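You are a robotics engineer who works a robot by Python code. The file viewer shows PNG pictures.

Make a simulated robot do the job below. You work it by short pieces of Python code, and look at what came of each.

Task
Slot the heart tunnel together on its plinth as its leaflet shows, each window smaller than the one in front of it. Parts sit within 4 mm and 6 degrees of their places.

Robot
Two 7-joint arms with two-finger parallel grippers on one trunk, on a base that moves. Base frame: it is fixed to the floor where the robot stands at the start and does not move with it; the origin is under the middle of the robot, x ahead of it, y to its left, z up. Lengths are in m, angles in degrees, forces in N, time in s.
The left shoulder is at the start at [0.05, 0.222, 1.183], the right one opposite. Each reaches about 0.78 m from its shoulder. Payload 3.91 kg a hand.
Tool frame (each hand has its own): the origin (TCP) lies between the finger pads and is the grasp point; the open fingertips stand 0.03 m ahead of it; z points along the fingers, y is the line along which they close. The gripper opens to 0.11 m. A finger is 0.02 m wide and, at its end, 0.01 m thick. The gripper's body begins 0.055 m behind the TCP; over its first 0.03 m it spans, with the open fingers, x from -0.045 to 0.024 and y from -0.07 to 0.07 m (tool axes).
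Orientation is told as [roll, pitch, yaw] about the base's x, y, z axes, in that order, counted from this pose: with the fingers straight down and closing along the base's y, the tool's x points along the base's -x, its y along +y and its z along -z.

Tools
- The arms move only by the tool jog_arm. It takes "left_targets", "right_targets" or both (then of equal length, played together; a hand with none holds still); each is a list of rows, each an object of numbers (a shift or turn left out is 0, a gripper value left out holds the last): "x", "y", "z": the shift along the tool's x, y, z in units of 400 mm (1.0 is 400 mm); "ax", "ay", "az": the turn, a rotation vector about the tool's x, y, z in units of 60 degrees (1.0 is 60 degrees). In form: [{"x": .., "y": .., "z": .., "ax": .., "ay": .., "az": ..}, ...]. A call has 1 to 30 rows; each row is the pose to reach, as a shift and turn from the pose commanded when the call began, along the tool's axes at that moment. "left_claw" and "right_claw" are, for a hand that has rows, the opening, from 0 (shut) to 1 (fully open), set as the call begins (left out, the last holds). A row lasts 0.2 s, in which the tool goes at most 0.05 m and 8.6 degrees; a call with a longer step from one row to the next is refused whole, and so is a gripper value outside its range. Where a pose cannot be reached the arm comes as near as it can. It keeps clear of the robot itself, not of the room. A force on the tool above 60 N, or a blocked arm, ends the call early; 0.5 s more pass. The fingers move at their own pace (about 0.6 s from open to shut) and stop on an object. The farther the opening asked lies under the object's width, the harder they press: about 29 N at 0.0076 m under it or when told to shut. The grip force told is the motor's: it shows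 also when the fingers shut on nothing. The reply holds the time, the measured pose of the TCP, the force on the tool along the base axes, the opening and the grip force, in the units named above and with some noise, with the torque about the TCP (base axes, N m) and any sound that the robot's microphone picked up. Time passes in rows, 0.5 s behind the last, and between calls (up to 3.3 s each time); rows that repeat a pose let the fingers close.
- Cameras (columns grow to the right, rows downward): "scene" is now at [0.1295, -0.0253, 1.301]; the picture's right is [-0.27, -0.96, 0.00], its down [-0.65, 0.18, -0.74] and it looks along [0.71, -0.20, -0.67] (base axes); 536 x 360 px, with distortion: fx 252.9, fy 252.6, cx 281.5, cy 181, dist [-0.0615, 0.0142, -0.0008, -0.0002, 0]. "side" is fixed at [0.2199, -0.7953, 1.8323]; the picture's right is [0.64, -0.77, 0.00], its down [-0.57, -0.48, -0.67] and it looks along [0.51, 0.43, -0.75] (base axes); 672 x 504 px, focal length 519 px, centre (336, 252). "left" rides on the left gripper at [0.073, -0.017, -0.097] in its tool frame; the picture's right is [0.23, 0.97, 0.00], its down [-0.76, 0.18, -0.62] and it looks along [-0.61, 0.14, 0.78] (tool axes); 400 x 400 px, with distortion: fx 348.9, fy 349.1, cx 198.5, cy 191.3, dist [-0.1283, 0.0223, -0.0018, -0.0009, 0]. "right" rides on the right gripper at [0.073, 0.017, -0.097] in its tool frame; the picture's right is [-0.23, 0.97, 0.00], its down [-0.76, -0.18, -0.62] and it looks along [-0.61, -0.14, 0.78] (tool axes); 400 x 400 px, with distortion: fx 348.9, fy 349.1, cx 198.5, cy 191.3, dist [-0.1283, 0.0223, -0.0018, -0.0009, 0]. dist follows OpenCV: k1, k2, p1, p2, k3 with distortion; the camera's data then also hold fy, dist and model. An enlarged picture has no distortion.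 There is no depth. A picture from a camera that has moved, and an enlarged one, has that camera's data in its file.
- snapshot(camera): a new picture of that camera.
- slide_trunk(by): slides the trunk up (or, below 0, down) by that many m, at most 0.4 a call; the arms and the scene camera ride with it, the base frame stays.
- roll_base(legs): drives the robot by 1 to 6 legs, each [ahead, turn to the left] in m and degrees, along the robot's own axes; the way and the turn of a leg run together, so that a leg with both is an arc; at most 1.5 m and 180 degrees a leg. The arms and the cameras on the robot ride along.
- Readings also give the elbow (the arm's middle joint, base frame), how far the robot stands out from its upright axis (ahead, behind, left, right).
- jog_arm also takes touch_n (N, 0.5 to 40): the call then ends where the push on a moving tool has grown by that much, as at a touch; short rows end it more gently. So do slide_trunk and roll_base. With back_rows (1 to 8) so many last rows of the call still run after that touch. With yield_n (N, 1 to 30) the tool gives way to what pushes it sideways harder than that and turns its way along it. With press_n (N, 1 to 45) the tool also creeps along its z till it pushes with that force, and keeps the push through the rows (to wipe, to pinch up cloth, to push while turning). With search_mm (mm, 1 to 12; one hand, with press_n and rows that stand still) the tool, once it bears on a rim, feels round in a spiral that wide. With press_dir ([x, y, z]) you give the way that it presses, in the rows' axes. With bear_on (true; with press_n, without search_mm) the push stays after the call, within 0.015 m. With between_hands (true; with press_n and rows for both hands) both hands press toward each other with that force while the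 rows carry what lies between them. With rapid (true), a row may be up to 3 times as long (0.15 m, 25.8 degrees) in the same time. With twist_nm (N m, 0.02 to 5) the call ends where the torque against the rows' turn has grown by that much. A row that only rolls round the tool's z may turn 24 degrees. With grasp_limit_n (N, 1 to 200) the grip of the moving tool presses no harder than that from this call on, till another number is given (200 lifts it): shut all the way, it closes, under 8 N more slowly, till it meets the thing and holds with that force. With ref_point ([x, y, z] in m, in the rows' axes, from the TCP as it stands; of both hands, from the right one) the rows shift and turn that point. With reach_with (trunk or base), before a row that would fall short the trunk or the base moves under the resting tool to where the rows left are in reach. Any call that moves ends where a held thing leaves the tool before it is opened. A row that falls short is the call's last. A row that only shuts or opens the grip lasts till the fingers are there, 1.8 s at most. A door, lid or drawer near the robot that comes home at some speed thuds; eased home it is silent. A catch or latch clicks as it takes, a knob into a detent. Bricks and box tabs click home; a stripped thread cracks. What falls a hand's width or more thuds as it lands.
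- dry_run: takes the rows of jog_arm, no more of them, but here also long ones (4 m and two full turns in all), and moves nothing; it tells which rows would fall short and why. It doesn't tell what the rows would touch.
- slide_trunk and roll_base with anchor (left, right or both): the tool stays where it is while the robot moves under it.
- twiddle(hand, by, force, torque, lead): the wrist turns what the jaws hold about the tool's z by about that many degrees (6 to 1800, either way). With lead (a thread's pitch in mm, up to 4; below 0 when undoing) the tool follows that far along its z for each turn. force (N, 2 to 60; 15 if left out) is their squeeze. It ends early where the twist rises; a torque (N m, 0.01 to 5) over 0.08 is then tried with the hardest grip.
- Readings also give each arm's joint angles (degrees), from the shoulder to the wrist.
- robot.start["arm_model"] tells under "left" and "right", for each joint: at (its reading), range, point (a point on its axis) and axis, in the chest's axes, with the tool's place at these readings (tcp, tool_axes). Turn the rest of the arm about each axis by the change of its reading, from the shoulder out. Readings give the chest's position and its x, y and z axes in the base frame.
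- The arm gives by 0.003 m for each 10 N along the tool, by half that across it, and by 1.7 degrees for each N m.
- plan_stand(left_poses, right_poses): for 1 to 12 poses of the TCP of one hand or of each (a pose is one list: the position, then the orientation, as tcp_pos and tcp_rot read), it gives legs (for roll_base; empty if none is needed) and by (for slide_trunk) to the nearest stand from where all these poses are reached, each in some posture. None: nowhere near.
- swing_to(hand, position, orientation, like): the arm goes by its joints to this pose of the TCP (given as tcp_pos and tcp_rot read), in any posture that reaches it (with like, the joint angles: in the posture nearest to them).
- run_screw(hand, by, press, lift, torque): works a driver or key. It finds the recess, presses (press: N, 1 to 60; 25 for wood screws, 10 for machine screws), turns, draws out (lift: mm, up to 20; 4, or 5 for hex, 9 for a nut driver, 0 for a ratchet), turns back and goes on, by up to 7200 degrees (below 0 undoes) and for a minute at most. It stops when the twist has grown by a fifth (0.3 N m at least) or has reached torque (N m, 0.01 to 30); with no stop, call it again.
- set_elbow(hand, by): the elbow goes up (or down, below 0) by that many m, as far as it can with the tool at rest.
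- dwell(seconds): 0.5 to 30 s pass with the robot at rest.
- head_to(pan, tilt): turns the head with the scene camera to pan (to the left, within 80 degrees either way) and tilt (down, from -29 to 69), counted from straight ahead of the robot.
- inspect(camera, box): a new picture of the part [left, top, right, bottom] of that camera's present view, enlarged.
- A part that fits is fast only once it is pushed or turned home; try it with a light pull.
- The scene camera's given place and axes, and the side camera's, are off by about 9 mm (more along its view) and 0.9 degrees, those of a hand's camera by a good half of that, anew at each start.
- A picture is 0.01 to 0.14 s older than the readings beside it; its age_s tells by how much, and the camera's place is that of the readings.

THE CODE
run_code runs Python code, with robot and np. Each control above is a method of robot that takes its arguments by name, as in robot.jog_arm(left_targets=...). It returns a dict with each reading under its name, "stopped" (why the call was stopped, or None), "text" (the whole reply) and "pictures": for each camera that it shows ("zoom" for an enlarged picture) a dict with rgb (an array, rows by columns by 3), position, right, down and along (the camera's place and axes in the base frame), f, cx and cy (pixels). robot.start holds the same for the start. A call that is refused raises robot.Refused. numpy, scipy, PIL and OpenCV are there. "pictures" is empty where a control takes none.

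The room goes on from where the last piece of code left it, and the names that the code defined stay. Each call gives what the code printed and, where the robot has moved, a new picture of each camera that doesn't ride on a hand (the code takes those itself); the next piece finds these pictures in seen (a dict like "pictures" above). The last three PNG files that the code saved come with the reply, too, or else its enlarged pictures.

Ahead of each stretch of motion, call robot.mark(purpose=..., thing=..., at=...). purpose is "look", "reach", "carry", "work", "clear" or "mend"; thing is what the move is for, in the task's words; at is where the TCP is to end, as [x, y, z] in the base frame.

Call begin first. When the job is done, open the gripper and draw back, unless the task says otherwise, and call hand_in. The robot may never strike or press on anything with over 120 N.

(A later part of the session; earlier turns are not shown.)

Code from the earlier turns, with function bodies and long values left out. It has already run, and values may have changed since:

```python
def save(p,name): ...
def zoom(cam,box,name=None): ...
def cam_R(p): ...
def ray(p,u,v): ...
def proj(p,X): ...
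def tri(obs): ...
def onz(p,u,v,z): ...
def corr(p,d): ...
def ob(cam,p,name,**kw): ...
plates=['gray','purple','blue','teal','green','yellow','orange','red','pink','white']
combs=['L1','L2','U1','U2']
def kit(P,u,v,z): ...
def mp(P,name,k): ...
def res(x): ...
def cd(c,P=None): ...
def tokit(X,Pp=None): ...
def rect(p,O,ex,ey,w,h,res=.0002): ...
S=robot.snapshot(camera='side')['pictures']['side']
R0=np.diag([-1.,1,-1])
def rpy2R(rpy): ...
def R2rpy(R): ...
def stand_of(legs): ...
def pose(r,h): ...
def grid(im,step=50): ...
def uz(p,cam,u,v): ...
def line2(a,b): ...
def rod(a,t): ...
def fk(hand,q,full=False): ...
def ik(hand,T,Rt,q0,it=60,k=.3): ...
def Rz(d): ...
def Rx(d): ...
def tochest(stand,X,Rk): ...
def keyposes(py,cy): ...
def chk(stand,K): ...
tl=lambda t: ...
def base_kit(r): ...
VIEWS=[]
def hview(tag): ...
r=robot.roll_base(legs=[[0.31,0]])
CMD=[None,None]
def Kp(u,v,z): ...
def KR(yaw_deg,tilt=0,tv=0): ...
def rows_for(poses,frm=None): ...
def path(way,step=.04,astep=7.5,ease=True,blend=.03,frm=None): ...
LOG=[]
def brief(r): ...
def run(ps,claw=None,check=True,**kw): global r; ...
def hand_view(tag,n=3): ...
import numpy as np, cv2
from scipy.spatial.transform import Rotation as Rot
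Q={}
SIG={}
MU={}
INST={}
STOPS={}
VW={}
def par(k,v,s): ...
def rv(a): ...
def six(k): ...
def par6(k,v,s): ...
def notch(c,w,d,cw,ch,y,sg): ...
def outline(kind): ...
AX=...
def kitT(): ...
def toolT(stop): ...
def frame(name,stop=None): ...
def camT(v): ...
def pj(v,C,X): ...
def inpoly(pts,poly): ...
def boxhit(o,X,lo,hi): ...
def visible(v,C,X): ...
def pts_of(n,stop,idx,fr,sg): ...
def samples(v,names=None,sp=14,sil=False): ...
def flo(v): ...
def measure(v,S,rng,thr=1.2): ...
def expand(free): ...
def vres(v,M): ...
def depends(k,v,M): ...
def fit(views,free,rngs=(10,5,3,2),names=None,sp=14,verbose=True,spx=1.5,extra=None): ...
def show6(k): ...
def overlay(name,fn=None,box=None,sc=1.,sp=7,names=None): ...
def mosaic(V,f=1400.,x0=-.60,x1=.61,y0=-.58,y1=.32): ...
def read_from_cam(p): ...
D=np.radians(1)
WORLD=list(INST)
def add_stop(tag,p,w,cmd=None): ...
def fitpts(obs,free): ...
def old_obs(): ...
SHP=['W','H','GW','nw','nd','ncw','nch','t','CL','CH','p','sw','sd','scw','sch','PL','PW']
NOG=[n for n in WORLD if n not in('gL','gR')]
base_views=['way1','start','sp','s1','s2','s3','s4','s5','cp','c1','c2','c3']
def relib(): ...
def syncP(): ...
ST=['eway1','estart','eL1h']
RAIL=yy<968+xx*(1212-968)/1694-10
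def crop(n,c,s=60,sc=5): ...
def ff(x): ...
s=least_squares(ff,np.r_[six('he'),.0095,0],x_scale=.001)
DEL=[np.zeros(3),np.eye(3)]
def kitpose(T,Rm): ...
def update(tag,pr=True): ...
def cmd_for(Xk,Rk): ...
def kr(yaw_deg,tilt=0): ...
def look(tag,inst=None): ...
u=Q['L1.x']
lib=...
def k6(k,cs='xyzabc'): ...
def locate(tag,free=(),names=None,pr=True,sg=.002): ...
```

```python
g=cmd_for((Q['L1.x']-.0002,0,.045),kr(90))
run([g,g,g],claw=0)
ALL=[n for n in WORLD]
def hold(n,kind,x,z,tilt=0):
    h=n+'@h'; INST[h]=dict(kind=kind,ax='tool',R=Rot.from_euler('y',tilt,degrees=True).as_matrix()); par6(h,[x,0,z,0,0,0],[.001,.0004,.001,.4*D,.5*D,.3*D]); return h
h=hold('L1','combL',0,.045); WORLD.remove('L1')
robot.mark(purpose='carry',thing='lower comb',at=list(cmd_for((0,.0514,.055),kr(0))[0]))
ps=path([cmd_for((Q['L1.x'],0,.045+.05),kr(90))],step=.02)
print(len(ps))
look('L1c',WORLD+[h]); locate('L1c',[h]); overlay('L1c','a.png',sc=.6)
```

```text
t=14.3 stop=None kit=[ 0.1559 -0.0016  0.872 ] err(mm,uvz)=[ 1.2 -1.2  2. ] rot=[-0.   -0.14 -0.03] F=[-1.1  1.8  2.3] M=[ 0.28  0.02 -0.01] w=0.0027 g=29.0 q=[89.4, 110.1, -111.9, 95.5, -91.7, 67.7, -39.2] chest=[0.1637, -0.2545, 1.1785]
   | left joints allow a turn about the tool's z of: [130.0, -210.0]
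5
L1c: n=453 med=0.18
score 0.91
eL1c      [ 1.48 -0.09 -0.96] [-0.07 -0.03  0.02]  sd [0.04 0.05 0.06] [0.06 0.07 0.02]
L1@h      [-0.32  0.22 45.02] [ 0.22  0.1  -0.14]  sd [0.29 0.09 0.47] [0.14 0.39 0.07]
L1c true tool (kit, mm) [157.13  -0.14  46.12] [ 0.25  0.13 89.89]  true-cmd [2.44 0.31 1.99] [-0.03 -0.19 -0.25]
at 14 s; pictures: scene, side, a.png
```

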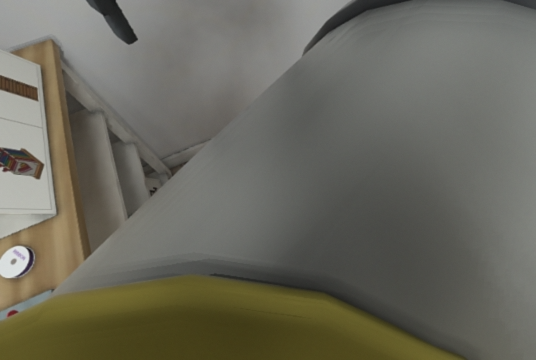

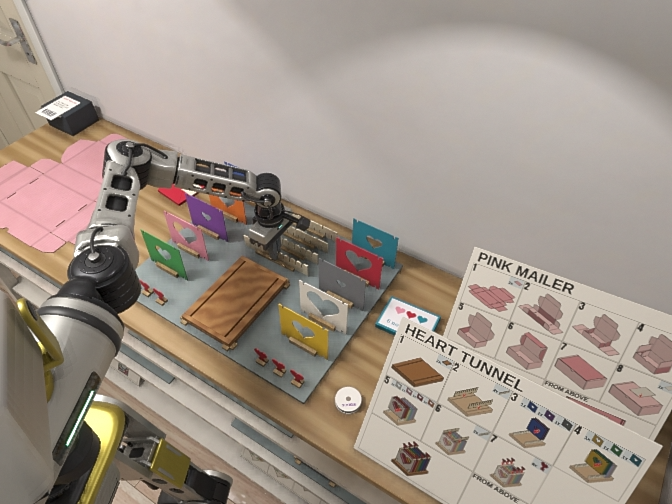

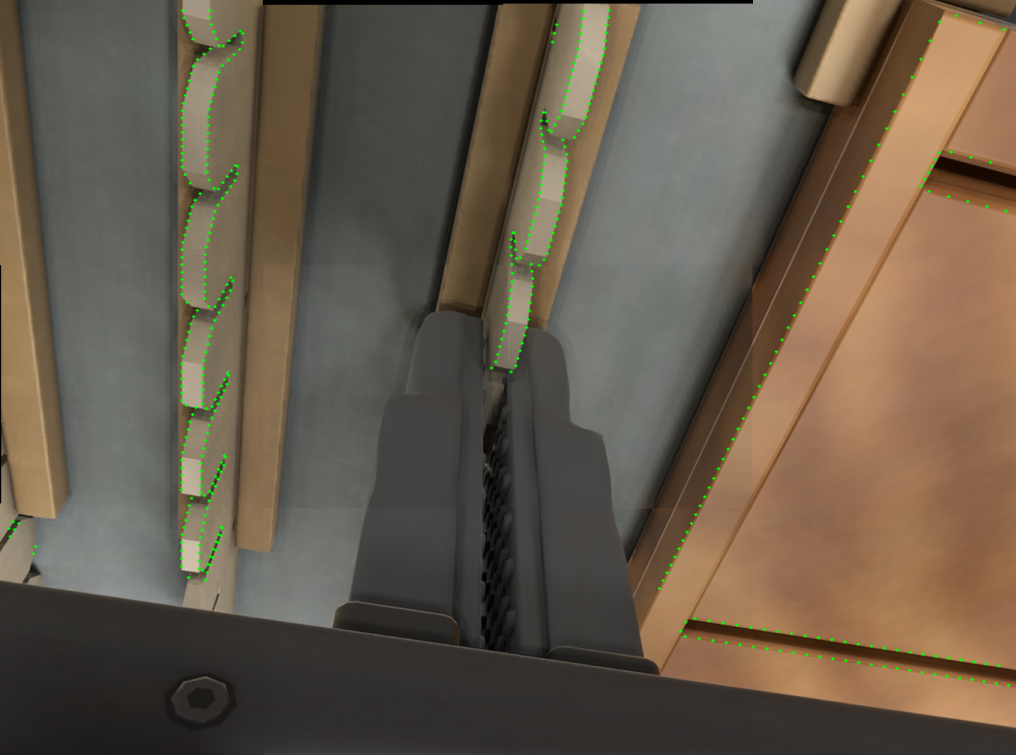

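```python
GV=Q['GW']/2; ZP=Q['plinth.z']
ps=path([cmd_for((Q['L1.x'],0,.100),kr(90)),cmd_for((.07,.02,.108),kr(40)),cmd_for((0,GV,.095),kr(0)),cmd_for((0,GV,ZP+.007+.045),kr(0))],step=.025,blend=.02)
print(len(ps)); run(ps)
look('L1p',WORLD+[h])
def sideview(tag,stop,Xk,inst,half=56):
    v0=dict(cam='side',img=S); K,RK=kitT(); uv=pj(v0,camT(v0),(K+RK@np.array(Xk,float))[None])[0]
    x0=int(np.clip(uv[0]-half,0,672-2*half)); y0=int(np.clip(uv[1]-half*.75,0,504-1.5*half))
    VW[tag]=dict(cam='side',stop=stop,img=zoom('side',[x0,y0,x0+2*half,y0+int(1.5*half)]),inst=list(inst)); return VW[tag]
sideview('L1ps','L1p',(0,GV,.04),WORLD+[h])
locate('L1p',[h],sg=.003); overlay('L1p','a.png',sc=.7); overlay('L1ps','b.png',sc=1.5)
```

```text
17
t=18.2 stop=None kit=[-0.0032  0.0512  0.8955] err(mm,uvz)=[-0.8  0.1 -0.5] rot=[ 0.17 -0.19 -0.13] F=[ 0.3  0.2 -0.1] M=[-0.03  0.01  0.04] w=0.0027 g=28.9 q=[82.5, 138.3, -110.1, 133.4, -103.7, 68.2, -117.9] chest=[0.1638, -0.255, 1.1782]
   | left joints allow a turn about the tool's z of: [50.0, -290.0]
L1p: n=323 med=0.14
score 0.88
eL1p      [-1.02  1.78 -0.77] [-0.07 -0.07 -0.08]  sd [0.11 0.1  0.48] [0.13 0.08 0.05]
L1@h      [-0.28  0.21 45.02] [ 0.07  0.15 -0.18]  sd [0.28 0.05 0.42] [0.05 0.38 0.07]
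L1p true tool (kit, mm) [-5.17 51.71 70.63] [ 0.13 -0.05  0.06]  true-cmd [-2.73  0.6   0.5 ] [ 0.1  -0.24 -0.19]
at 18 s; pictures: scene, side, a.png, b.png
```

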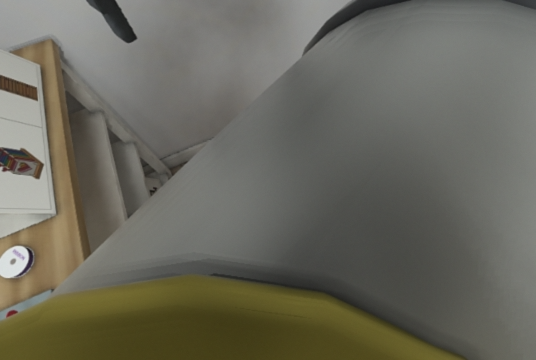

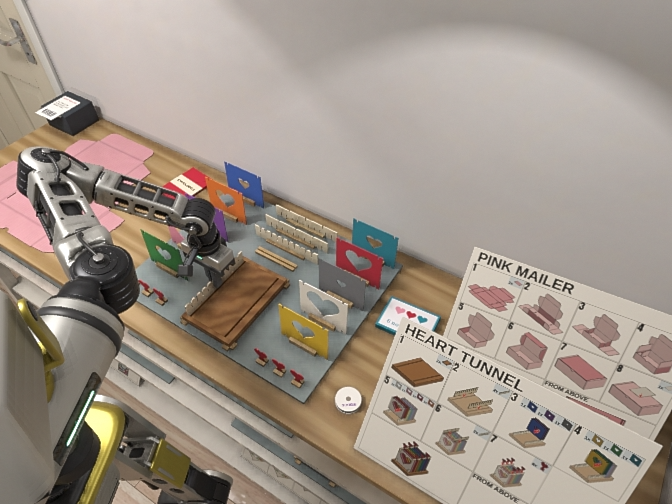

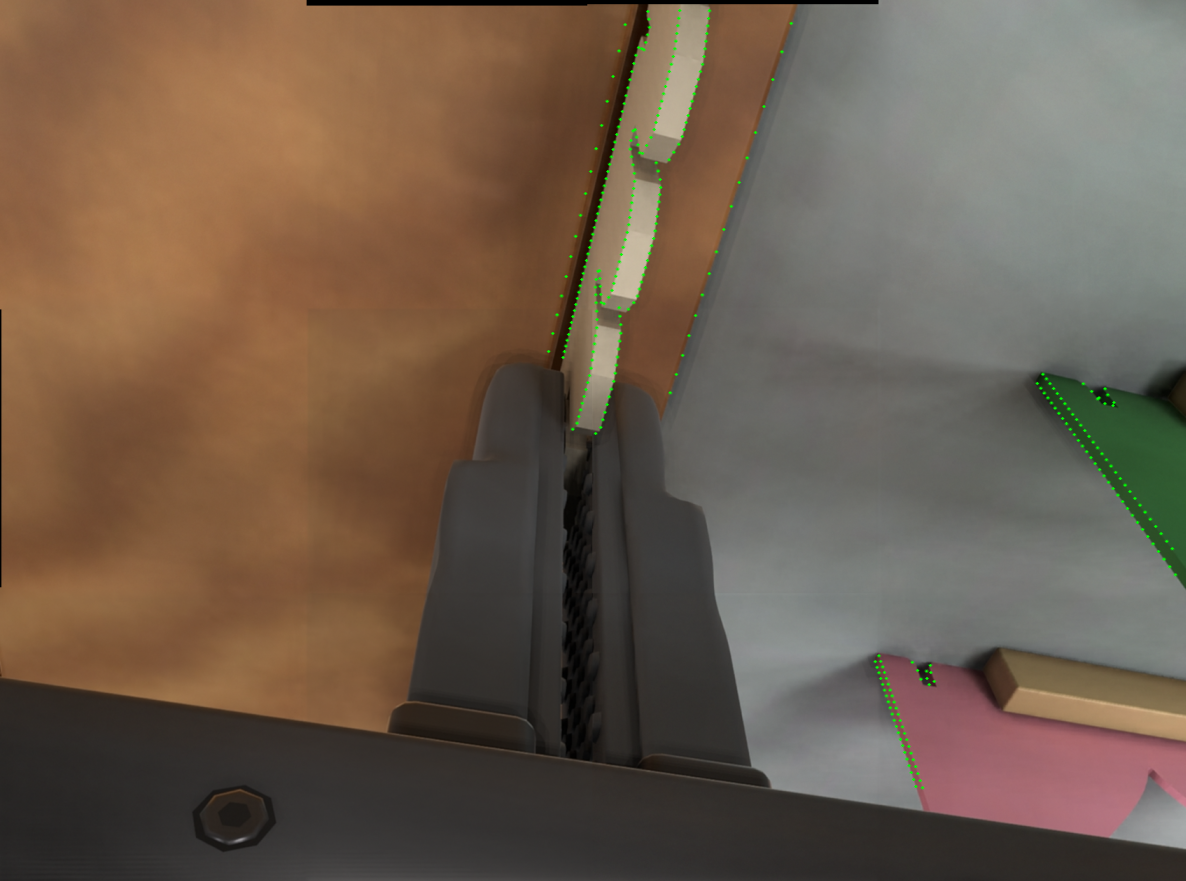

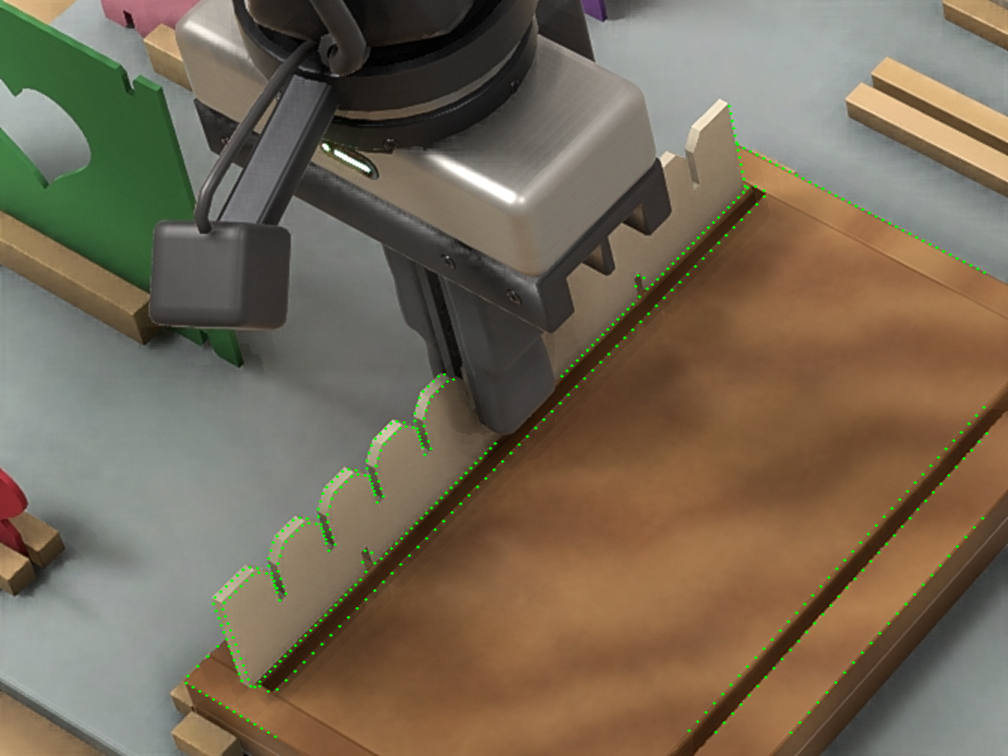

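```python
def partpose(n,stop=None):
    O,A=frame(n,stop); K,RK=kitT(); return RK.T@(O-K),RK.T@A
def relerr(h,stop,Ot,At,pr=True):
    O,A=partpose(h,stop); a=Rot.from_matrix(A@At.T).as_rotvec(degrees=True)
    if pr: print('part minus target (u,v,z mm)',np.round((O-Ot)*1000,2),'rot (u,v,z deg)',np.round(a,2))
    return O-Ot,a
def tool_for(h,Ot,At):
    k=six(h); A=rv(k[3:])@INST[h].get('R',np.eye(3))@AX['tool']; Rt=At@A.T; return cmd_for(np.array(Ot)-Rt@k[:3],Rt)
def joint(tag,h,Xk,inst=None,free=(),half=56,extra=()):
    inst=inst or VW[tag]['inst']; sideview(tag+'s',tag,Xk,inst,half)
    fit([tag,tag+'s']+list(extra),['e'+tag]+([h] if h else [])+list(free),rngs=(3,2,2),names=[n for n in inst if n not in('gL','gR')],sp=10)
    if h: show6(h)
    for f in free: show6(f)
    update(tag)
AL=kr(0)@AX['tool']; AC=kr(90)@AX['tool']
joint('L1p',h,(0,GV,.04)); relerr(h,'L1p',np.array([0,GV,ZP]),AL)
run(path([tool_for(h,(0,GV,ZP+.0025),AL)],step=.003,ease=False))
look('L1q',WORLD+[h]); locate('L1q',[h]); joint('L1q',h,(0,GV,.04)); relerr(h,'L1q',np.array([0,GV,ZP]),AL)
overlay('L1qs','b.png',sc=1.5)
```

```text
L1p: n=322 med=0.15; L1ps: n=165 med=0.25
L1@h      [ 0.08  0.22 45.09] [ 0.05  0.66 -0.25]  sd [0.15 0.04 0.28] [0.05 0.21 0.05]
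L1p true tool (kit, mm) [-5.12 51.73 70.92] [0.05 0.   0.08]  true-cmd [-2.68  0.62  0.79] [ 0.02 -0.19 -0.17]
part minus target (u,v,z mm) [-5.2   0.57  5.71] rot (u,v,z deg) [-0.    0.66  0.33]
t=18.8 stop=None kit=[0.0023 0.0486 0.8932] err(mm,uvz)=[ 0.1 -2.   0.4] rot=[-0.23  0.17  0.29] F=[ 0.3 -0.6  0.4] M=[ 0.02 -0.02  0.01] w=0.0027 g=29.3 q=[82.9, 137.4, -110.9, 132.3, -104.3, 67.4, -117.7] chest=[0.1638, -0.2549, 1.1783]
   | left joints allow a turn about the tool's z of: [50.0, -290.0]
L1q: n=310 med=0.13
score 0.9
eL1q      [-0.54  0.42 -1.09] [-0.05 -0.04 -0.03]  sd [0.12 0.09 0.46] [0.13 0.09 0.05]
L1@h      [-0.26  0.24 44.96] [ 0.01  0.15 -0.18]  sd [0.28 0.05 0.44] [0.05 0.38 0.06]
L1q true tool (kit, mm) [ 0.1  50.36 66.62] [-0.09 -0.47  0.06]  true-cmd [-2.13 -0.19 -0.31] [-0.12 -0.    0.14]
L1q: n=309 med=0.12; L1qs: n=168 med=0.14
L1@h      [ 0.09  0.24 44.87] [-0.02  0.57 -0.24]  sd [0.14 0.04 0.25] [0.05 0.18 0.05]
L1q true tool (kit, mm) [ 0.13 50.35 66.78] [-0.13 -0.44  0.07]  true-cmd [-2.1  -0.19 -0.14] [-0.15  0.03  0.15]
part minus target (u,v,z mm) [ 0.38 -0.93  1.79] rot (u,v,z deg) [-0.11  0.12  0.31]
at 19 s; pictures: scene, side, b.png
```

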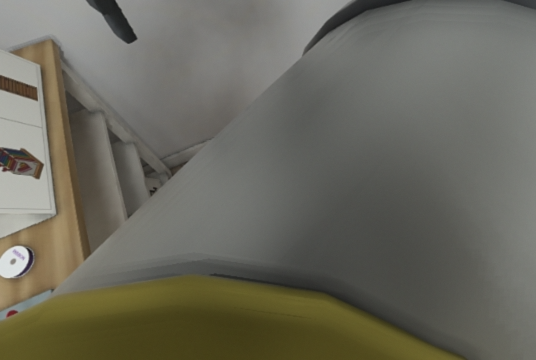

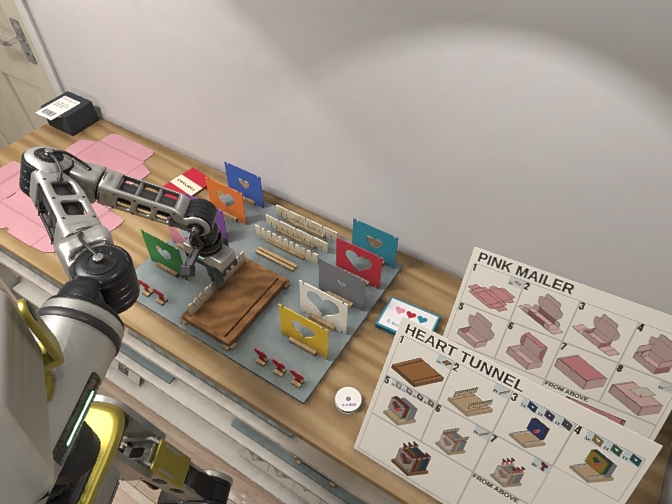

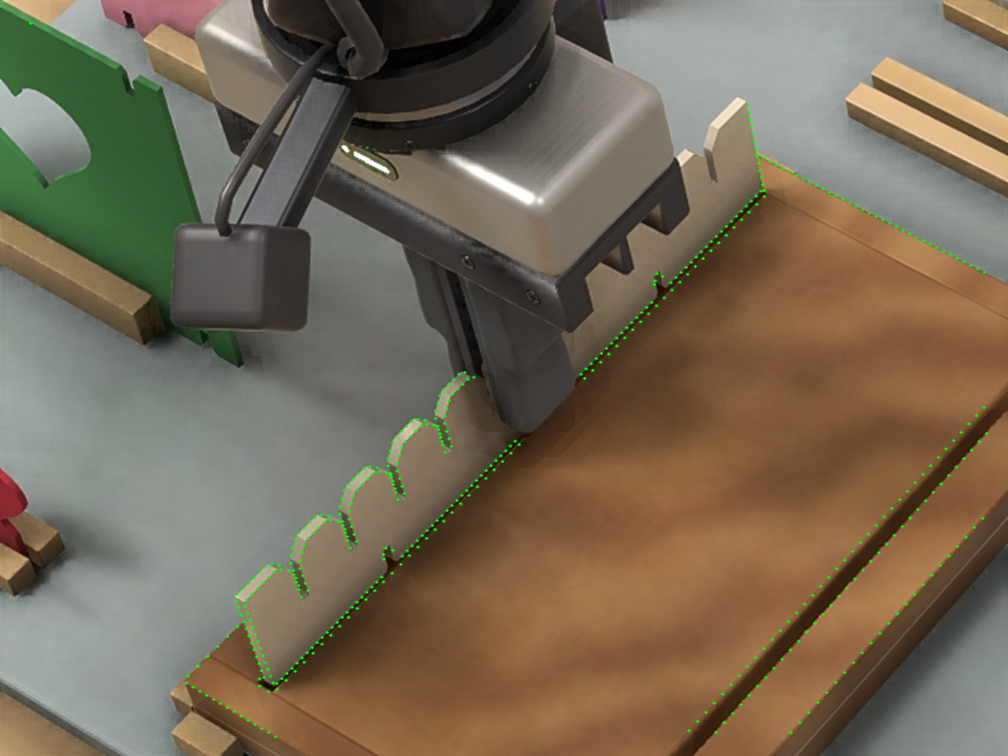

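```python
def run(ps,claw=None,check=True,**kw):
    global r
    rows=rows_for(ps); off=np.array(r['left_tcp_pos'])-CMD[0]
    if check:
        d=robot.dry_run(left_targets=rows)
        if 'every row is in reach' not in d['text']: raise RuntimeError(d['text'])
    if claw is not None: kw['left_claw']=claw/.11
    r=robot.jog_arm(left_targets=rows,**kw)
    if r['stopped'] is None and not any(k in kw for k in('press_n','yield_n')): CMD[:]=[np.array(ps[-1][0]),np.array(ps[-1][1])]
    else:
        T=np.array(r['left_tcp_pos'])-off; i=int(np.argmin([np.linalg.norm(p[0]-T) for p in ps])); CMD[:]=[T,np.array(ps[i][1])]
    LOG.append((CMD[0].copy(),CMD[1].copy(),{k:v for k,v in r.items() if k!='pictures'}))
    brief(r); return r
ps=[tool_for(h,(-.0001,GV-.0001,ZP+z),AL) for z in (.001,-.002,-.005,-.008,-.011,-.013)]
run(ps,touch_n=10)
look('L1i',WORLD+[h]); locate('L1i',[h],sg=.003); joint('L1i',h,(0,GV,.04)); relerr(h,'L1i',np.array([0,GV,ZP]),AL)
overlay('L1is','b.png',sc=1.5)
```

```text
t=20.2 stop=None kit=[0.0013 0.0503 0.8808] err(mm,uvz)=[-0.3 -1.   2.8] rot=[0.36 0.09 0.11] F=[-0.3  1.   6.4] M=[ 0.06  0.12 -0.01] w=0.0027 g=28.6 q=[82.8, 136.1, -113.6, 131.5, -106.6, 65.5, -117.0] chest=[0.1634, -0.255, 1.1785]
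   | left joints allow a turn about the tool's z of: [60.0, -290.0]
L1i: n=240 med=0.18
score 0.91
eL1i      [-0.64  0.79 -1.2 ] [ 0.02 -0.05  0.09]  sd [0.12 0.09 0.44] [0.13 0.11 0.05]
L1@h      [-0.29  0.26 44.96] [-0.03  0.11 -0.22]  sd [0.31 0.12 0.44] [0.18 0.4  0.07]
L1i true tool (kit, mm) [-0.2  51.07 54.72] [ 0.5  -0.68 -0.25]  true-cmd [-1.85 -0.22  2.59] [ 0.36 -0.09  0.15]
L1i: n=244 med=0.26; L1is: n=129 med=0.47
L1@h      [ 0.35  0.14 44.16] [-0.02  0.54 -0.29]  sd [0.2  0.11 0.37] [0.18 0.31 0.06]
L1i true tool (kit, mm) [-0.26 51.04 55.13] [ 0.41 -0.65 -0.25]  true-cmd [-1.91 -0.25  3.  ] [ 0.27 -0.06  0.15]
part minus target (u,v,z mm) [-0.11  0.06 -9.15] rot (u,v,z deg) [ 0.43 -0.12  0.05]
at 20 s; pictures: scene, side, b.png
```

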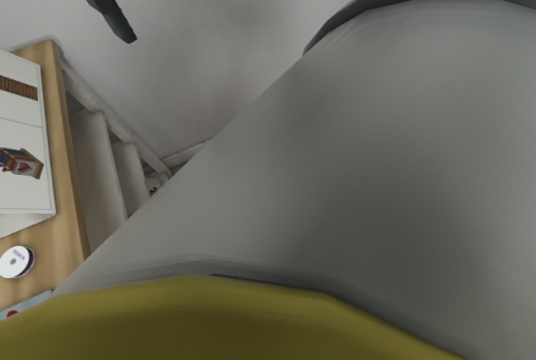

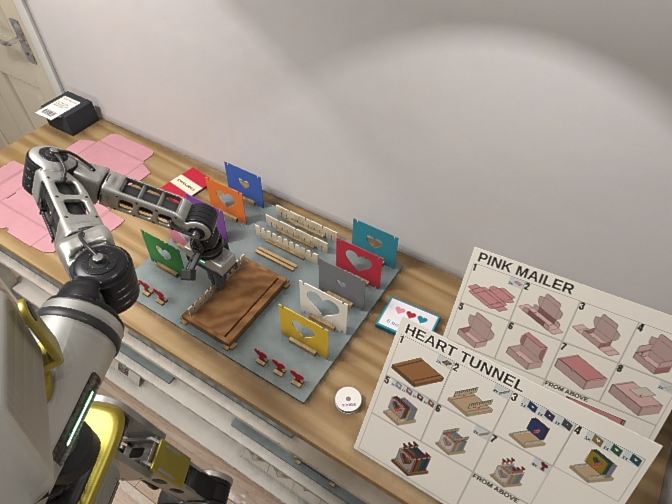

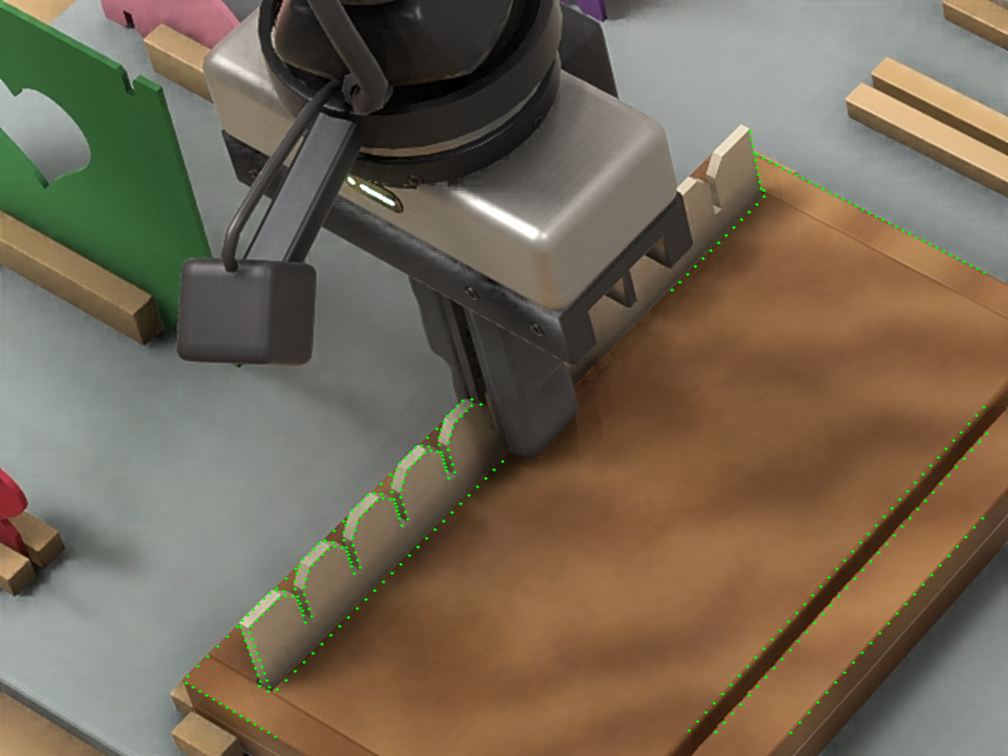

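```python
g=(CMD[0]+[0,0,-.003],CMD[1].copy()); run([g,g])
look('L1j',WORLD+[h]); locate('L1j',[h],sg=.003)
```

```text
t=20.7 stop=None kit=[0.0013 0.0501 0.8807] err(mm,uvz)=[-0.4 -1.2  5.7] rot=[ 0.36 -0.1   0.21] F=[-1.9  3.3 17.8] M=[0.1  0.16 0.05] w=0.0027 g=28.8 q=[82.7, 135.8, -113.6, 131.3, -106.6, 65.5, -116.8] chest=[0.1631, -0.2548, 1.1786]
   | left joints allow a turn about the tool's z of: [60.0, -290.0]
L1j: n=241 med=0.19
score 0.92
eL1j      [-0.8   0.89 -0.64] [ 0.04 -0.04  0.1 ]  sd [0.12 0.09 0.45] [0.13 0.11 0.06]
L1@h      [-0.3   0.27 44.98] [-0.04  0.12 -0.2 ]  sd [0.31 0.12 0.43] [0.19 0.4  0.07]
L1j true tool (kit, mm) [-0.23 50.93 54.69] [ 0.66 -0.72 -0.24]  true-cmd [-1.88 -0.36  5.56] [ 0.52 -0.13  0.16]
at 21 s; pictures: scene, side, 246_zoom.png, 247_zoom.png, 248_zoom.png
```

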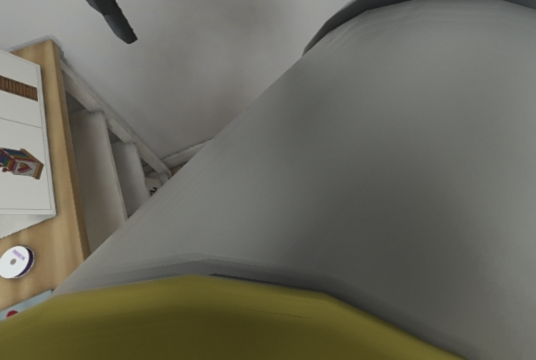

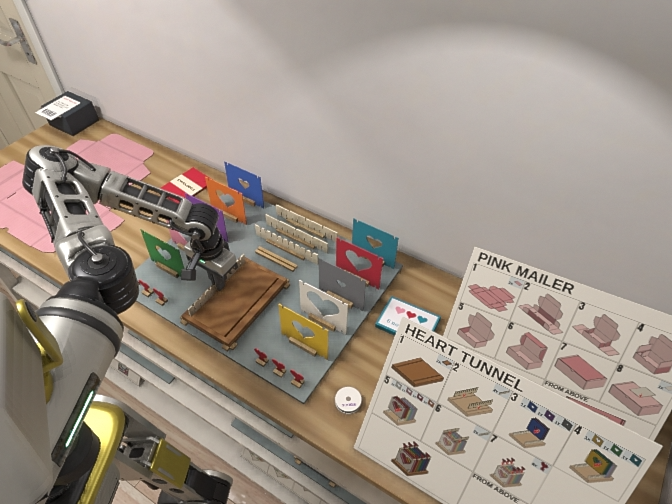

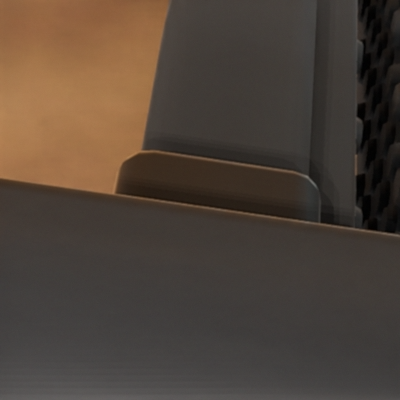

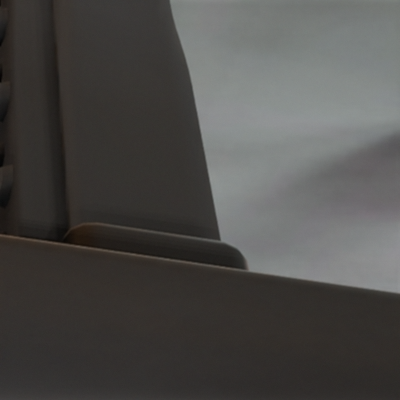

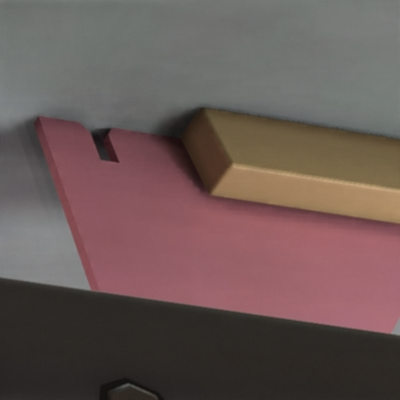

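```python
def place_inst(n,kind,ax,pose6,sig=(.0005,.0005,.0005,.7*D,.2*D,.2*D)):
    m=n+'@p'; INST[m]=dict(kind=kind,ax=ax); par6(m,pose6,sig); WORLD.append(m); return m
place_inst('L1','combL','long',[0,GV,ZP-.01,0,0,0])
robot.mark(purpose='clear',thing='lower comb',at=list(CMD[0]+[0,0,.05]))
g=(CMD[0]+[0,0,.0045],CMD[1].copy()); run([g])
up=(CMD[0]+[0,0,.045],CMD[1].copy())
update('L1h',False); DEL[0]=DEL[0]-kitT()[1]@[.0007,0,0]
robot.mark(purpose='reach',thing='second lower comb',at=list(cmd_for((Q['L2.x'],0,.045),kr(90))[0]))
ps=[g,g]+path([up,cmd_for((.12,.02,.11),kr(55)),cmd_for((Q['L2.x'],0,.10),kr(90)),cmd_for((Q['L2.x'],0,.078),kr(90))],step=.035,blend=.02)
print(len(ps)); run(ps,claw=.022)
look('L2h'); locate('L2h',sg=.003); joint('L2h',None,(0,GV,.04),free=['L1@p']); overlay('L2h','a.png',sc=.5); overlay('L2hs','b.png',sc=1.2)
```

```text
t=21.2 stop=None kit=[0.0016 0.0503 0.8808] err(mm,uvz)=[-0.  -1.   1.3] rot=[ 0.26 -0.    0.11] F=[-3.1 -0.4  2.3] M=[-0.03 -0.04  0.07] w=0.0027 g=28.5 q=[82.5, 136.1, -113.4, 131.5, -106.4, 65.3, -117.0] chest=[0.1627, -0.254, 1.1776]
   | left joints allow a turn about the tool's z of: [60.0, -290.0]
18
t=25.4 stop=None kit=[ 0.1989 -0.0004  0.9025] err(mm,uvz)=[-0.6 -0.  -0.3] rot=[ 0.04 -0.21  0.2 ] F=[0.1 0.4 0.9] M=[-0.02  0.01 -0.02] w=0.0213 g=0.1 q=[85.4, 106.4, -102.6, 85.9, -87.4, 73.2, -45.6] chest=[0.1634, -0.2556, 1.1755]
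   | left joints allow a turn about the tool's z of: [120.0, -210.0]
L2h: n=656 med=0.20
score 0.88
eL2h      [ 2.41  0.11 -0.8 ] [-0.04 -0.21 -0.  ]  sd [0.03 0.07 0.04] [0.05 0.03 0.01]
L2h true tool (kit, mm) [199.89   0.44  78.23] [-0.22  0.02 90.14]  true-cmd [0.38 0.81 1.24] [ 0.03 -0.43  0.12]
L2h: n=675 med=0.22; L2hs: n=294 med=0.27
L1@p      [ 0.21 51.46 10.28] [-0.4   0.14 -0.05]  sd [0.14 0.24 0.19] [0.47 0.12 0.09]
L2h true tool (kit, mm) [199.91   0.5   78.23] [-0.19  0.05 90.13]  true-cmd [0.4  0.87 1.25] [-0.01 -0.4   0.11]
at 25 s; pictures: scene, side, a.png, b.png
```

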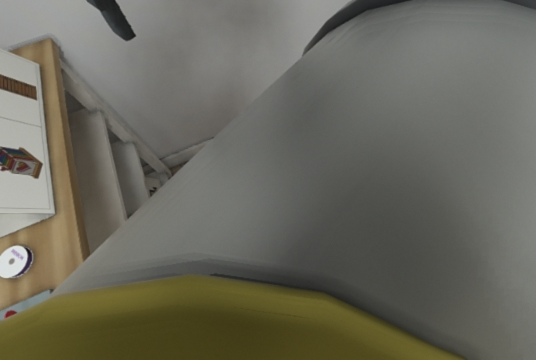

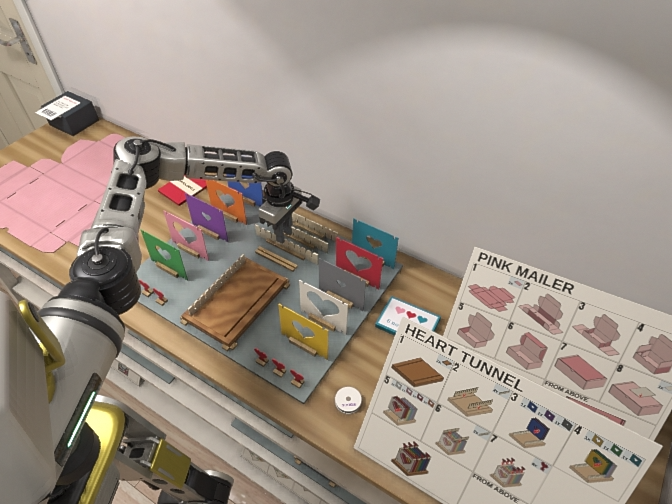

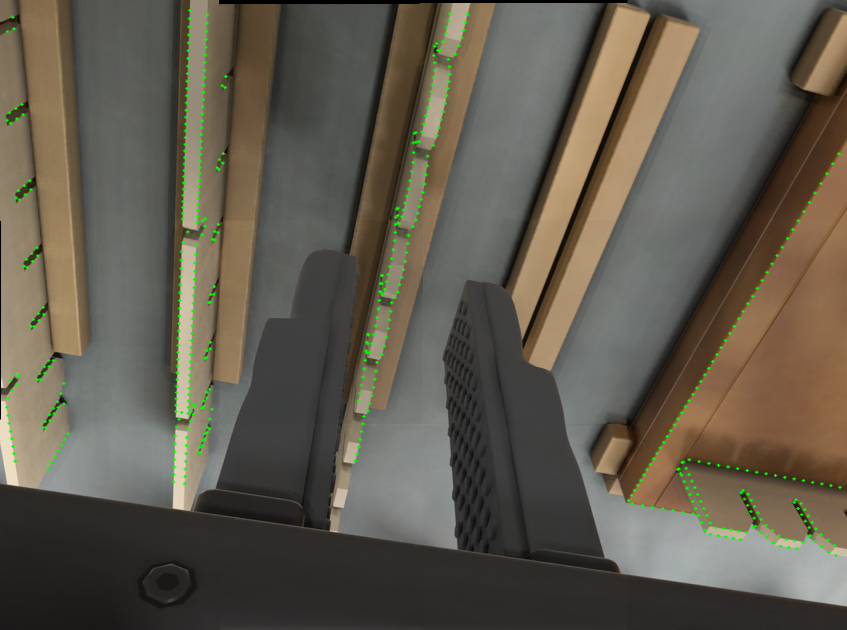

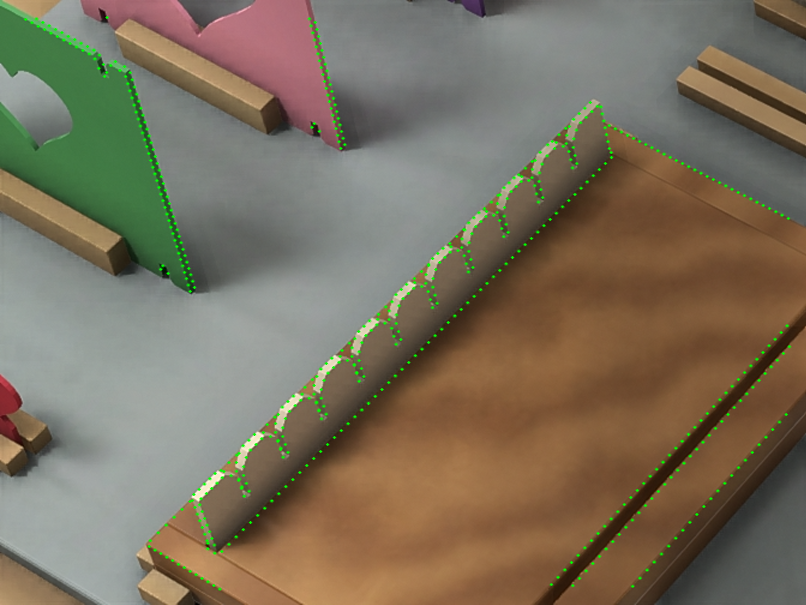

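```python
u=Q['L2.x']
run(path([cmd_for((u+.0003,0,.066),kr(90)),cmd_for((u+.0003,0,.045),kr(90))],step=.015,blend=.006))
look('L2g'); locate('L2g')
T,Rm=kitpose(*toolT('L2g')); assert abs(T[0]-u)<.003 and abs(T[2]-.045)<.002
g=cmd_for((u,0,T[2]),kr(90)); g=(g[0]*.8+CMD[0]*.2,CMD[1].copy())
run([g,g,g],claw=0); assert .002<r['left_gripper_width']<.004
h=hold('L2','combL',0,.045); WORLD.remove('L2')
robot.mark(purpose='carry',thing='second lower comb',at=list(cmd_for((0,-GV,.055),kr(0))[0]))
w1=(CMD[0]+[0,0,.06],CMD[1].copy()); w2=cmd_for((.10,-.015,.115),kr(45))
update('L1q',False)
ps=path([w1,w2,cmd_for((0,-GV,.105),kr(0)),cmd_for((0,-GV,ZP+.005+.045),kr(0,0))],step=.028,blend=.02)
print(len(ps)); run(ps)
look('L2p',WORLD+[h]); locate('L2p',[h],sg=.003); joint('L2p',h,(0,-GV,.04)); relerr(h,'L2p',np.array([0,-GV,ZP]),AL)
overlay('L2p','a.png',sc=.5); overlay('L2ps','b.png',sc=1.2)
```

```text
t=26.6 stop=None kit=[ 0.2053 -0.0011  0.8702] err(mm,uvz)=[ 3.1 -0.2  0.6] rot=[0.29 0.   0.22] F=[-0.8  0.2 -0.6] M=[-0.03 -0.02  0.  ] w=0.0213 g=0.1 q=[83.4, 102.8, -107.7, 81.7, -84.5, 66.8, -47.2] chest=[0.1634, -0.2557, 1.1755]
   | left joints allow a turn about the tool's z of: [120.0, -220.0]
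L2g: n=569 med=0.17
score 0.89
eL2g      [ 3.25  1.08 -0.8 ] [-0.12 -0.3  -0.02]  sd [0.02 0.04 0.03] [0.06 0.03 0.01]
L2g true tool (kit, mm) [205.33  -0.04  44.94] [ 0.21 -0.18 90.01]  true-cmd [3.13 0.83 1.19] [ 0.17 -0.19  0.12]
Traceback (most recent call last):
  File "code42", line 5, in <module>
    T,Rm=kitpose(*toolT('L2g')); assert abs(T[0]-u)<.003 and abs(T[2]-.045)<.002
                                        ^^^^^^^^^^^^^^^^^^^^^^^^^^^^^^^^^^^^^^^^
AssertionError
at 27 s; pictures: scene, side, 281_zoom.png, 282_zoom.png, 283_zoom.png
```

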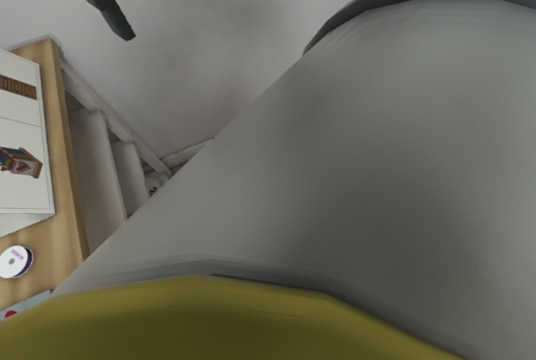

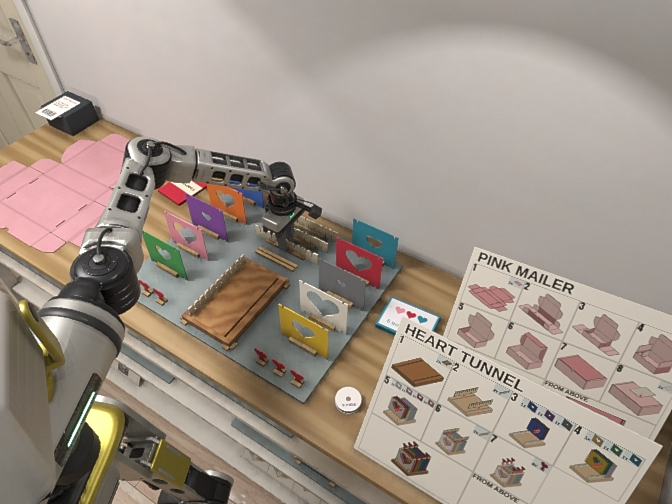

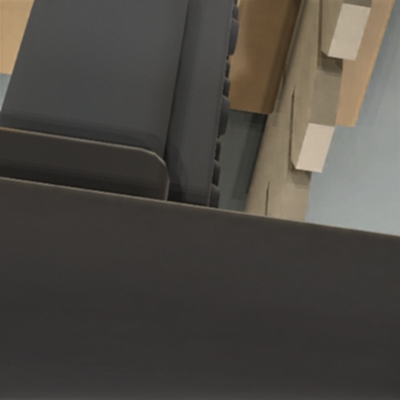

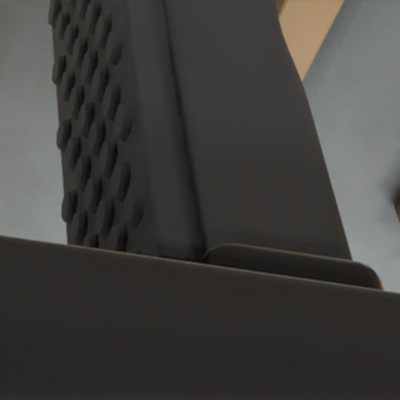

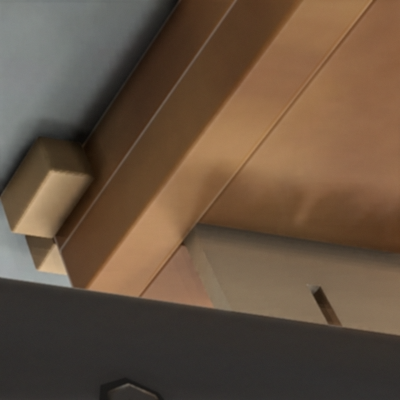

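```python
r=robot.dwell(seconds=.5); brief(r)
look('L2g2'); locate('L2g2'); overlay('L2g2','a.png',sc=.4)
for c,Rc,q in LOG:
    Tm,Rm=fk('left',q['left_joint angles']); Rb=np.array(q['chest axes']).T; Tm=np.array(q['chest position'])+Rb@Tm; Rk=kitT()[1].T
    print(q['clock'],'read-cmd',np.round(Rk@(np.array(q['left_tcp_pos'])-c)*1000,1),'fk-cmd',np.round(Rk@(Tm-c)*1000,1))
```

```text
t=27.1 stop=None kit=[ 0.2049 -0.0012  0.8703] err(mm,uvz)=[ 2.7 -0.4  0.7] rot=[0.29 0.1  0.22] F=[0.7 0.6 0.4] M=[-0.01 -0.01 -0.01] w=0.0213 g=0.1 q=[83.4, 102.8, -107.7, 81.7, -84.5, 66.8, -47.2] chest=[0.1633, -0.2556, 1.1755]
L2g2: n=570 med=0.18
score 0.9
eL2g2     [ 3.21  1.14 -0.86] [-0.1  -0.28 -0.01]  sd [0.02 0.04 0.03] [0.06 0.03 0.01]
L2g2 true tool (kit, mm) [204.98  -0.13  44.99] [ 0.24 -0.2  90.  ]  true-cmd [2.78 0.74 1.23] [ 0.19 -0.16  0.11]
9.5 read-cmd [-0.1 -1.6 -2.6] fk-cmd [ 0.1 -1.4 -2.2]
12.6 read-cmd [1.4 0.2 0.2] fk-cmd [ 2.4 -0.2  0.5]
13.7 read-cmd [0.7 0.  0.7] fk-cmd [1.3 0.7 0.6]
14.3 read-cmd [ 1.2 -1.2  2. ] fk-cmd [1.4 0.2 1.8]
18.2 read-cmd [-0.8  0.1 -0.5] fk-cmd [-1.  -0.5  0.8]
18.8 read-cmd [ 0.1 -2.   0.4] fk-cmd [-0.3 -1.  -0.2]
20.2 read-cmd [-0.3 -1.   2.8] fk-cmd [-0.1 -0.8  3.1]
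20.7 read-cmd [-0.4 -1.2  5.7] fk-cmd [ 0.7 -0.5  6.2]
21.2 read-cmd [-0.  -1.   1.3] fk-cmd [-0.6  0.4  1.2]
25.4 read-cmd [-0.6 -0.  -0.3] fk-cmd [-1.6  0.4  0.8]
26.6 read-cmd [ 3.1 -0.2  0.6] fk-cmd [ 0.8 -0.6  1.5]
at 27 s; pictures: scene, side, a.png
```

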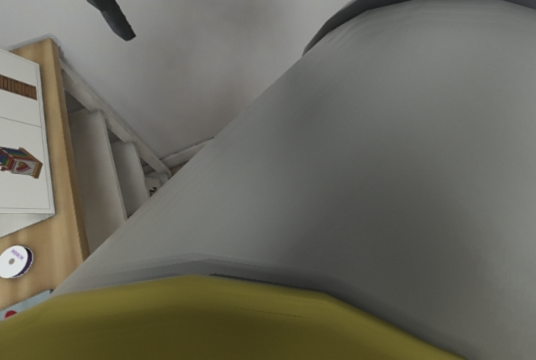

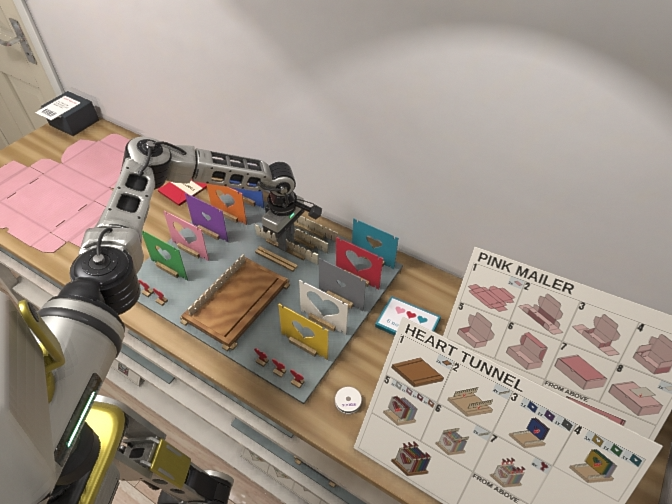

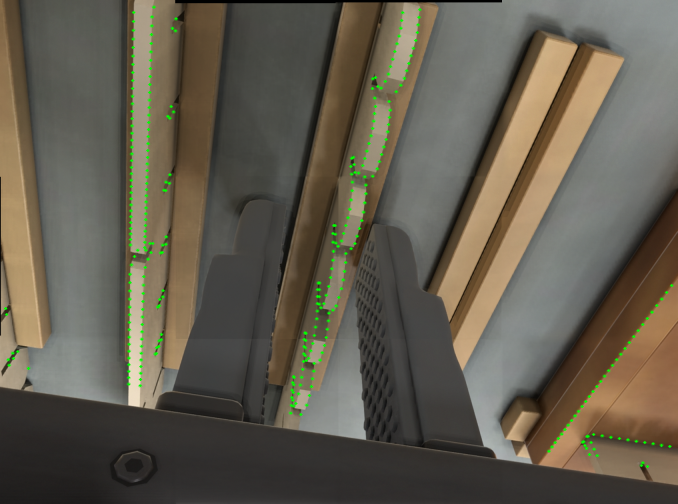

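```python
T,Rm=kitpose(*toolT('L2g2'))
g=cmd_for((u,0,T[2]),kr(90)); g=(g[0]*.85+CMD[0]*.15,CMD[1].copy())
run([g,g,g],claw=0); assert .002<r['left_gripper_width']<.004
h=hold('L2','combL',0,.045); WORLD.remove('L2')
robot.mark(purpose='carry',thing='second lower comb',at=list(cmd_for((0,-GV,.055),kr(0))[0]))
w1=(CMD[0]+[0,0,.06],CMD[1].copy()); w2=cmd_for((.10,-.015,.115),kr(45))
update('L1q',False)
ps=path([w1,w2,cmd_for((0,-GV,.105),kr(0)),cmd_for((0,-GV,ZP+.005+.045),kr(0,0))],step=.028,blend=.02)
print(len(ps)); run(ps)
look('L2p',WORLD+[h]); locate('L2p',[h],sg=.003); joint('L2p',h,(0,-GV,.04)); relerr(h,'L2p',np.array([0,-GV,ZP]),AL)
overlay('L2p','a.png',sc=.5); overlay('L2ps','b.png',sc=1.2)
```

```text
t=27.8 stop=None kit=[ 0.2007 -0.0021  0.8706] err(mm,uvz)=[ 0.8 -1.3  1. ] rot=[ 0.19 -0.1   0.02] F=[ 1.6 -0.   0.2] M=[-0.   -0.08 -0.03] w=0.0027 g=29.0 q=[83.2, 103.2, -107.5, 82.7, -85.0, 66.7, -46.6] chest=[0.1635, -0.2556, 1.1755]
   | left joints allow a turn about the tool's z of: [120.0, -220.0]
17
t=31.6 stop=None kit=[ 0.0042 -0.0507  0.8973] err(mm,uvz)=[2.1 0.5 1.2] rot=[-0.15  0.23 -0.03] F=[-0.8  0.6 -0.8] M=[ 0.01 -0.03  0.01] w=0.0027 g=29.8 q=[81.7, 116.0, -105.8, 132.3, -103.2, 70.5, -97.0] chest=[0.1643, -0.2539, 1.1772]
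   | left joints allow a turn about the tool's z of: [70.0, -270.0]
L2p: n=389 med=0.19
score 0.85
eL2p      [ 0.25 -0.56 -1.49] [0.03 0.06 0.02]  sd [0.08 0.12 0.17] [0.13 0.09 0.02]
L2@h      [-0.68  0.23 44.9 ] [ 0.05  0.13 -0.19]  sd [0.29 0.05 0.47] [0.06 0.39 0.07]
L2p true tool (kit, mm) [  2.14 -50.89  70.89] [-0.    0.19 -0.19]  true-cmd [0.03 0.35 0.63] [-0.16  0.23 -0.03]
L2p: n=396 med=0.25; L2ps: n=276 med=0.25
L2@h      [-0.34  0.19 44.52] [ 0.01  0.36 -0.22]  sd [0.19 0.05 0.32] [0.05 0.27 0.06]
L2p true tool (kit, mm) [  2.12 -50.78  71.02] [-0.1   0.19 -0.2 ]  true-cmd [0.02 0.45 0.75] [-0.26  0.22 -0.05]
part minus target (u,v,z mm) [2.31 0.75 6.37] rot (u,v,z deg) [-0.11  0.55  0.02]
at 32 s; pictures: scene, side, a.png, b.png
```

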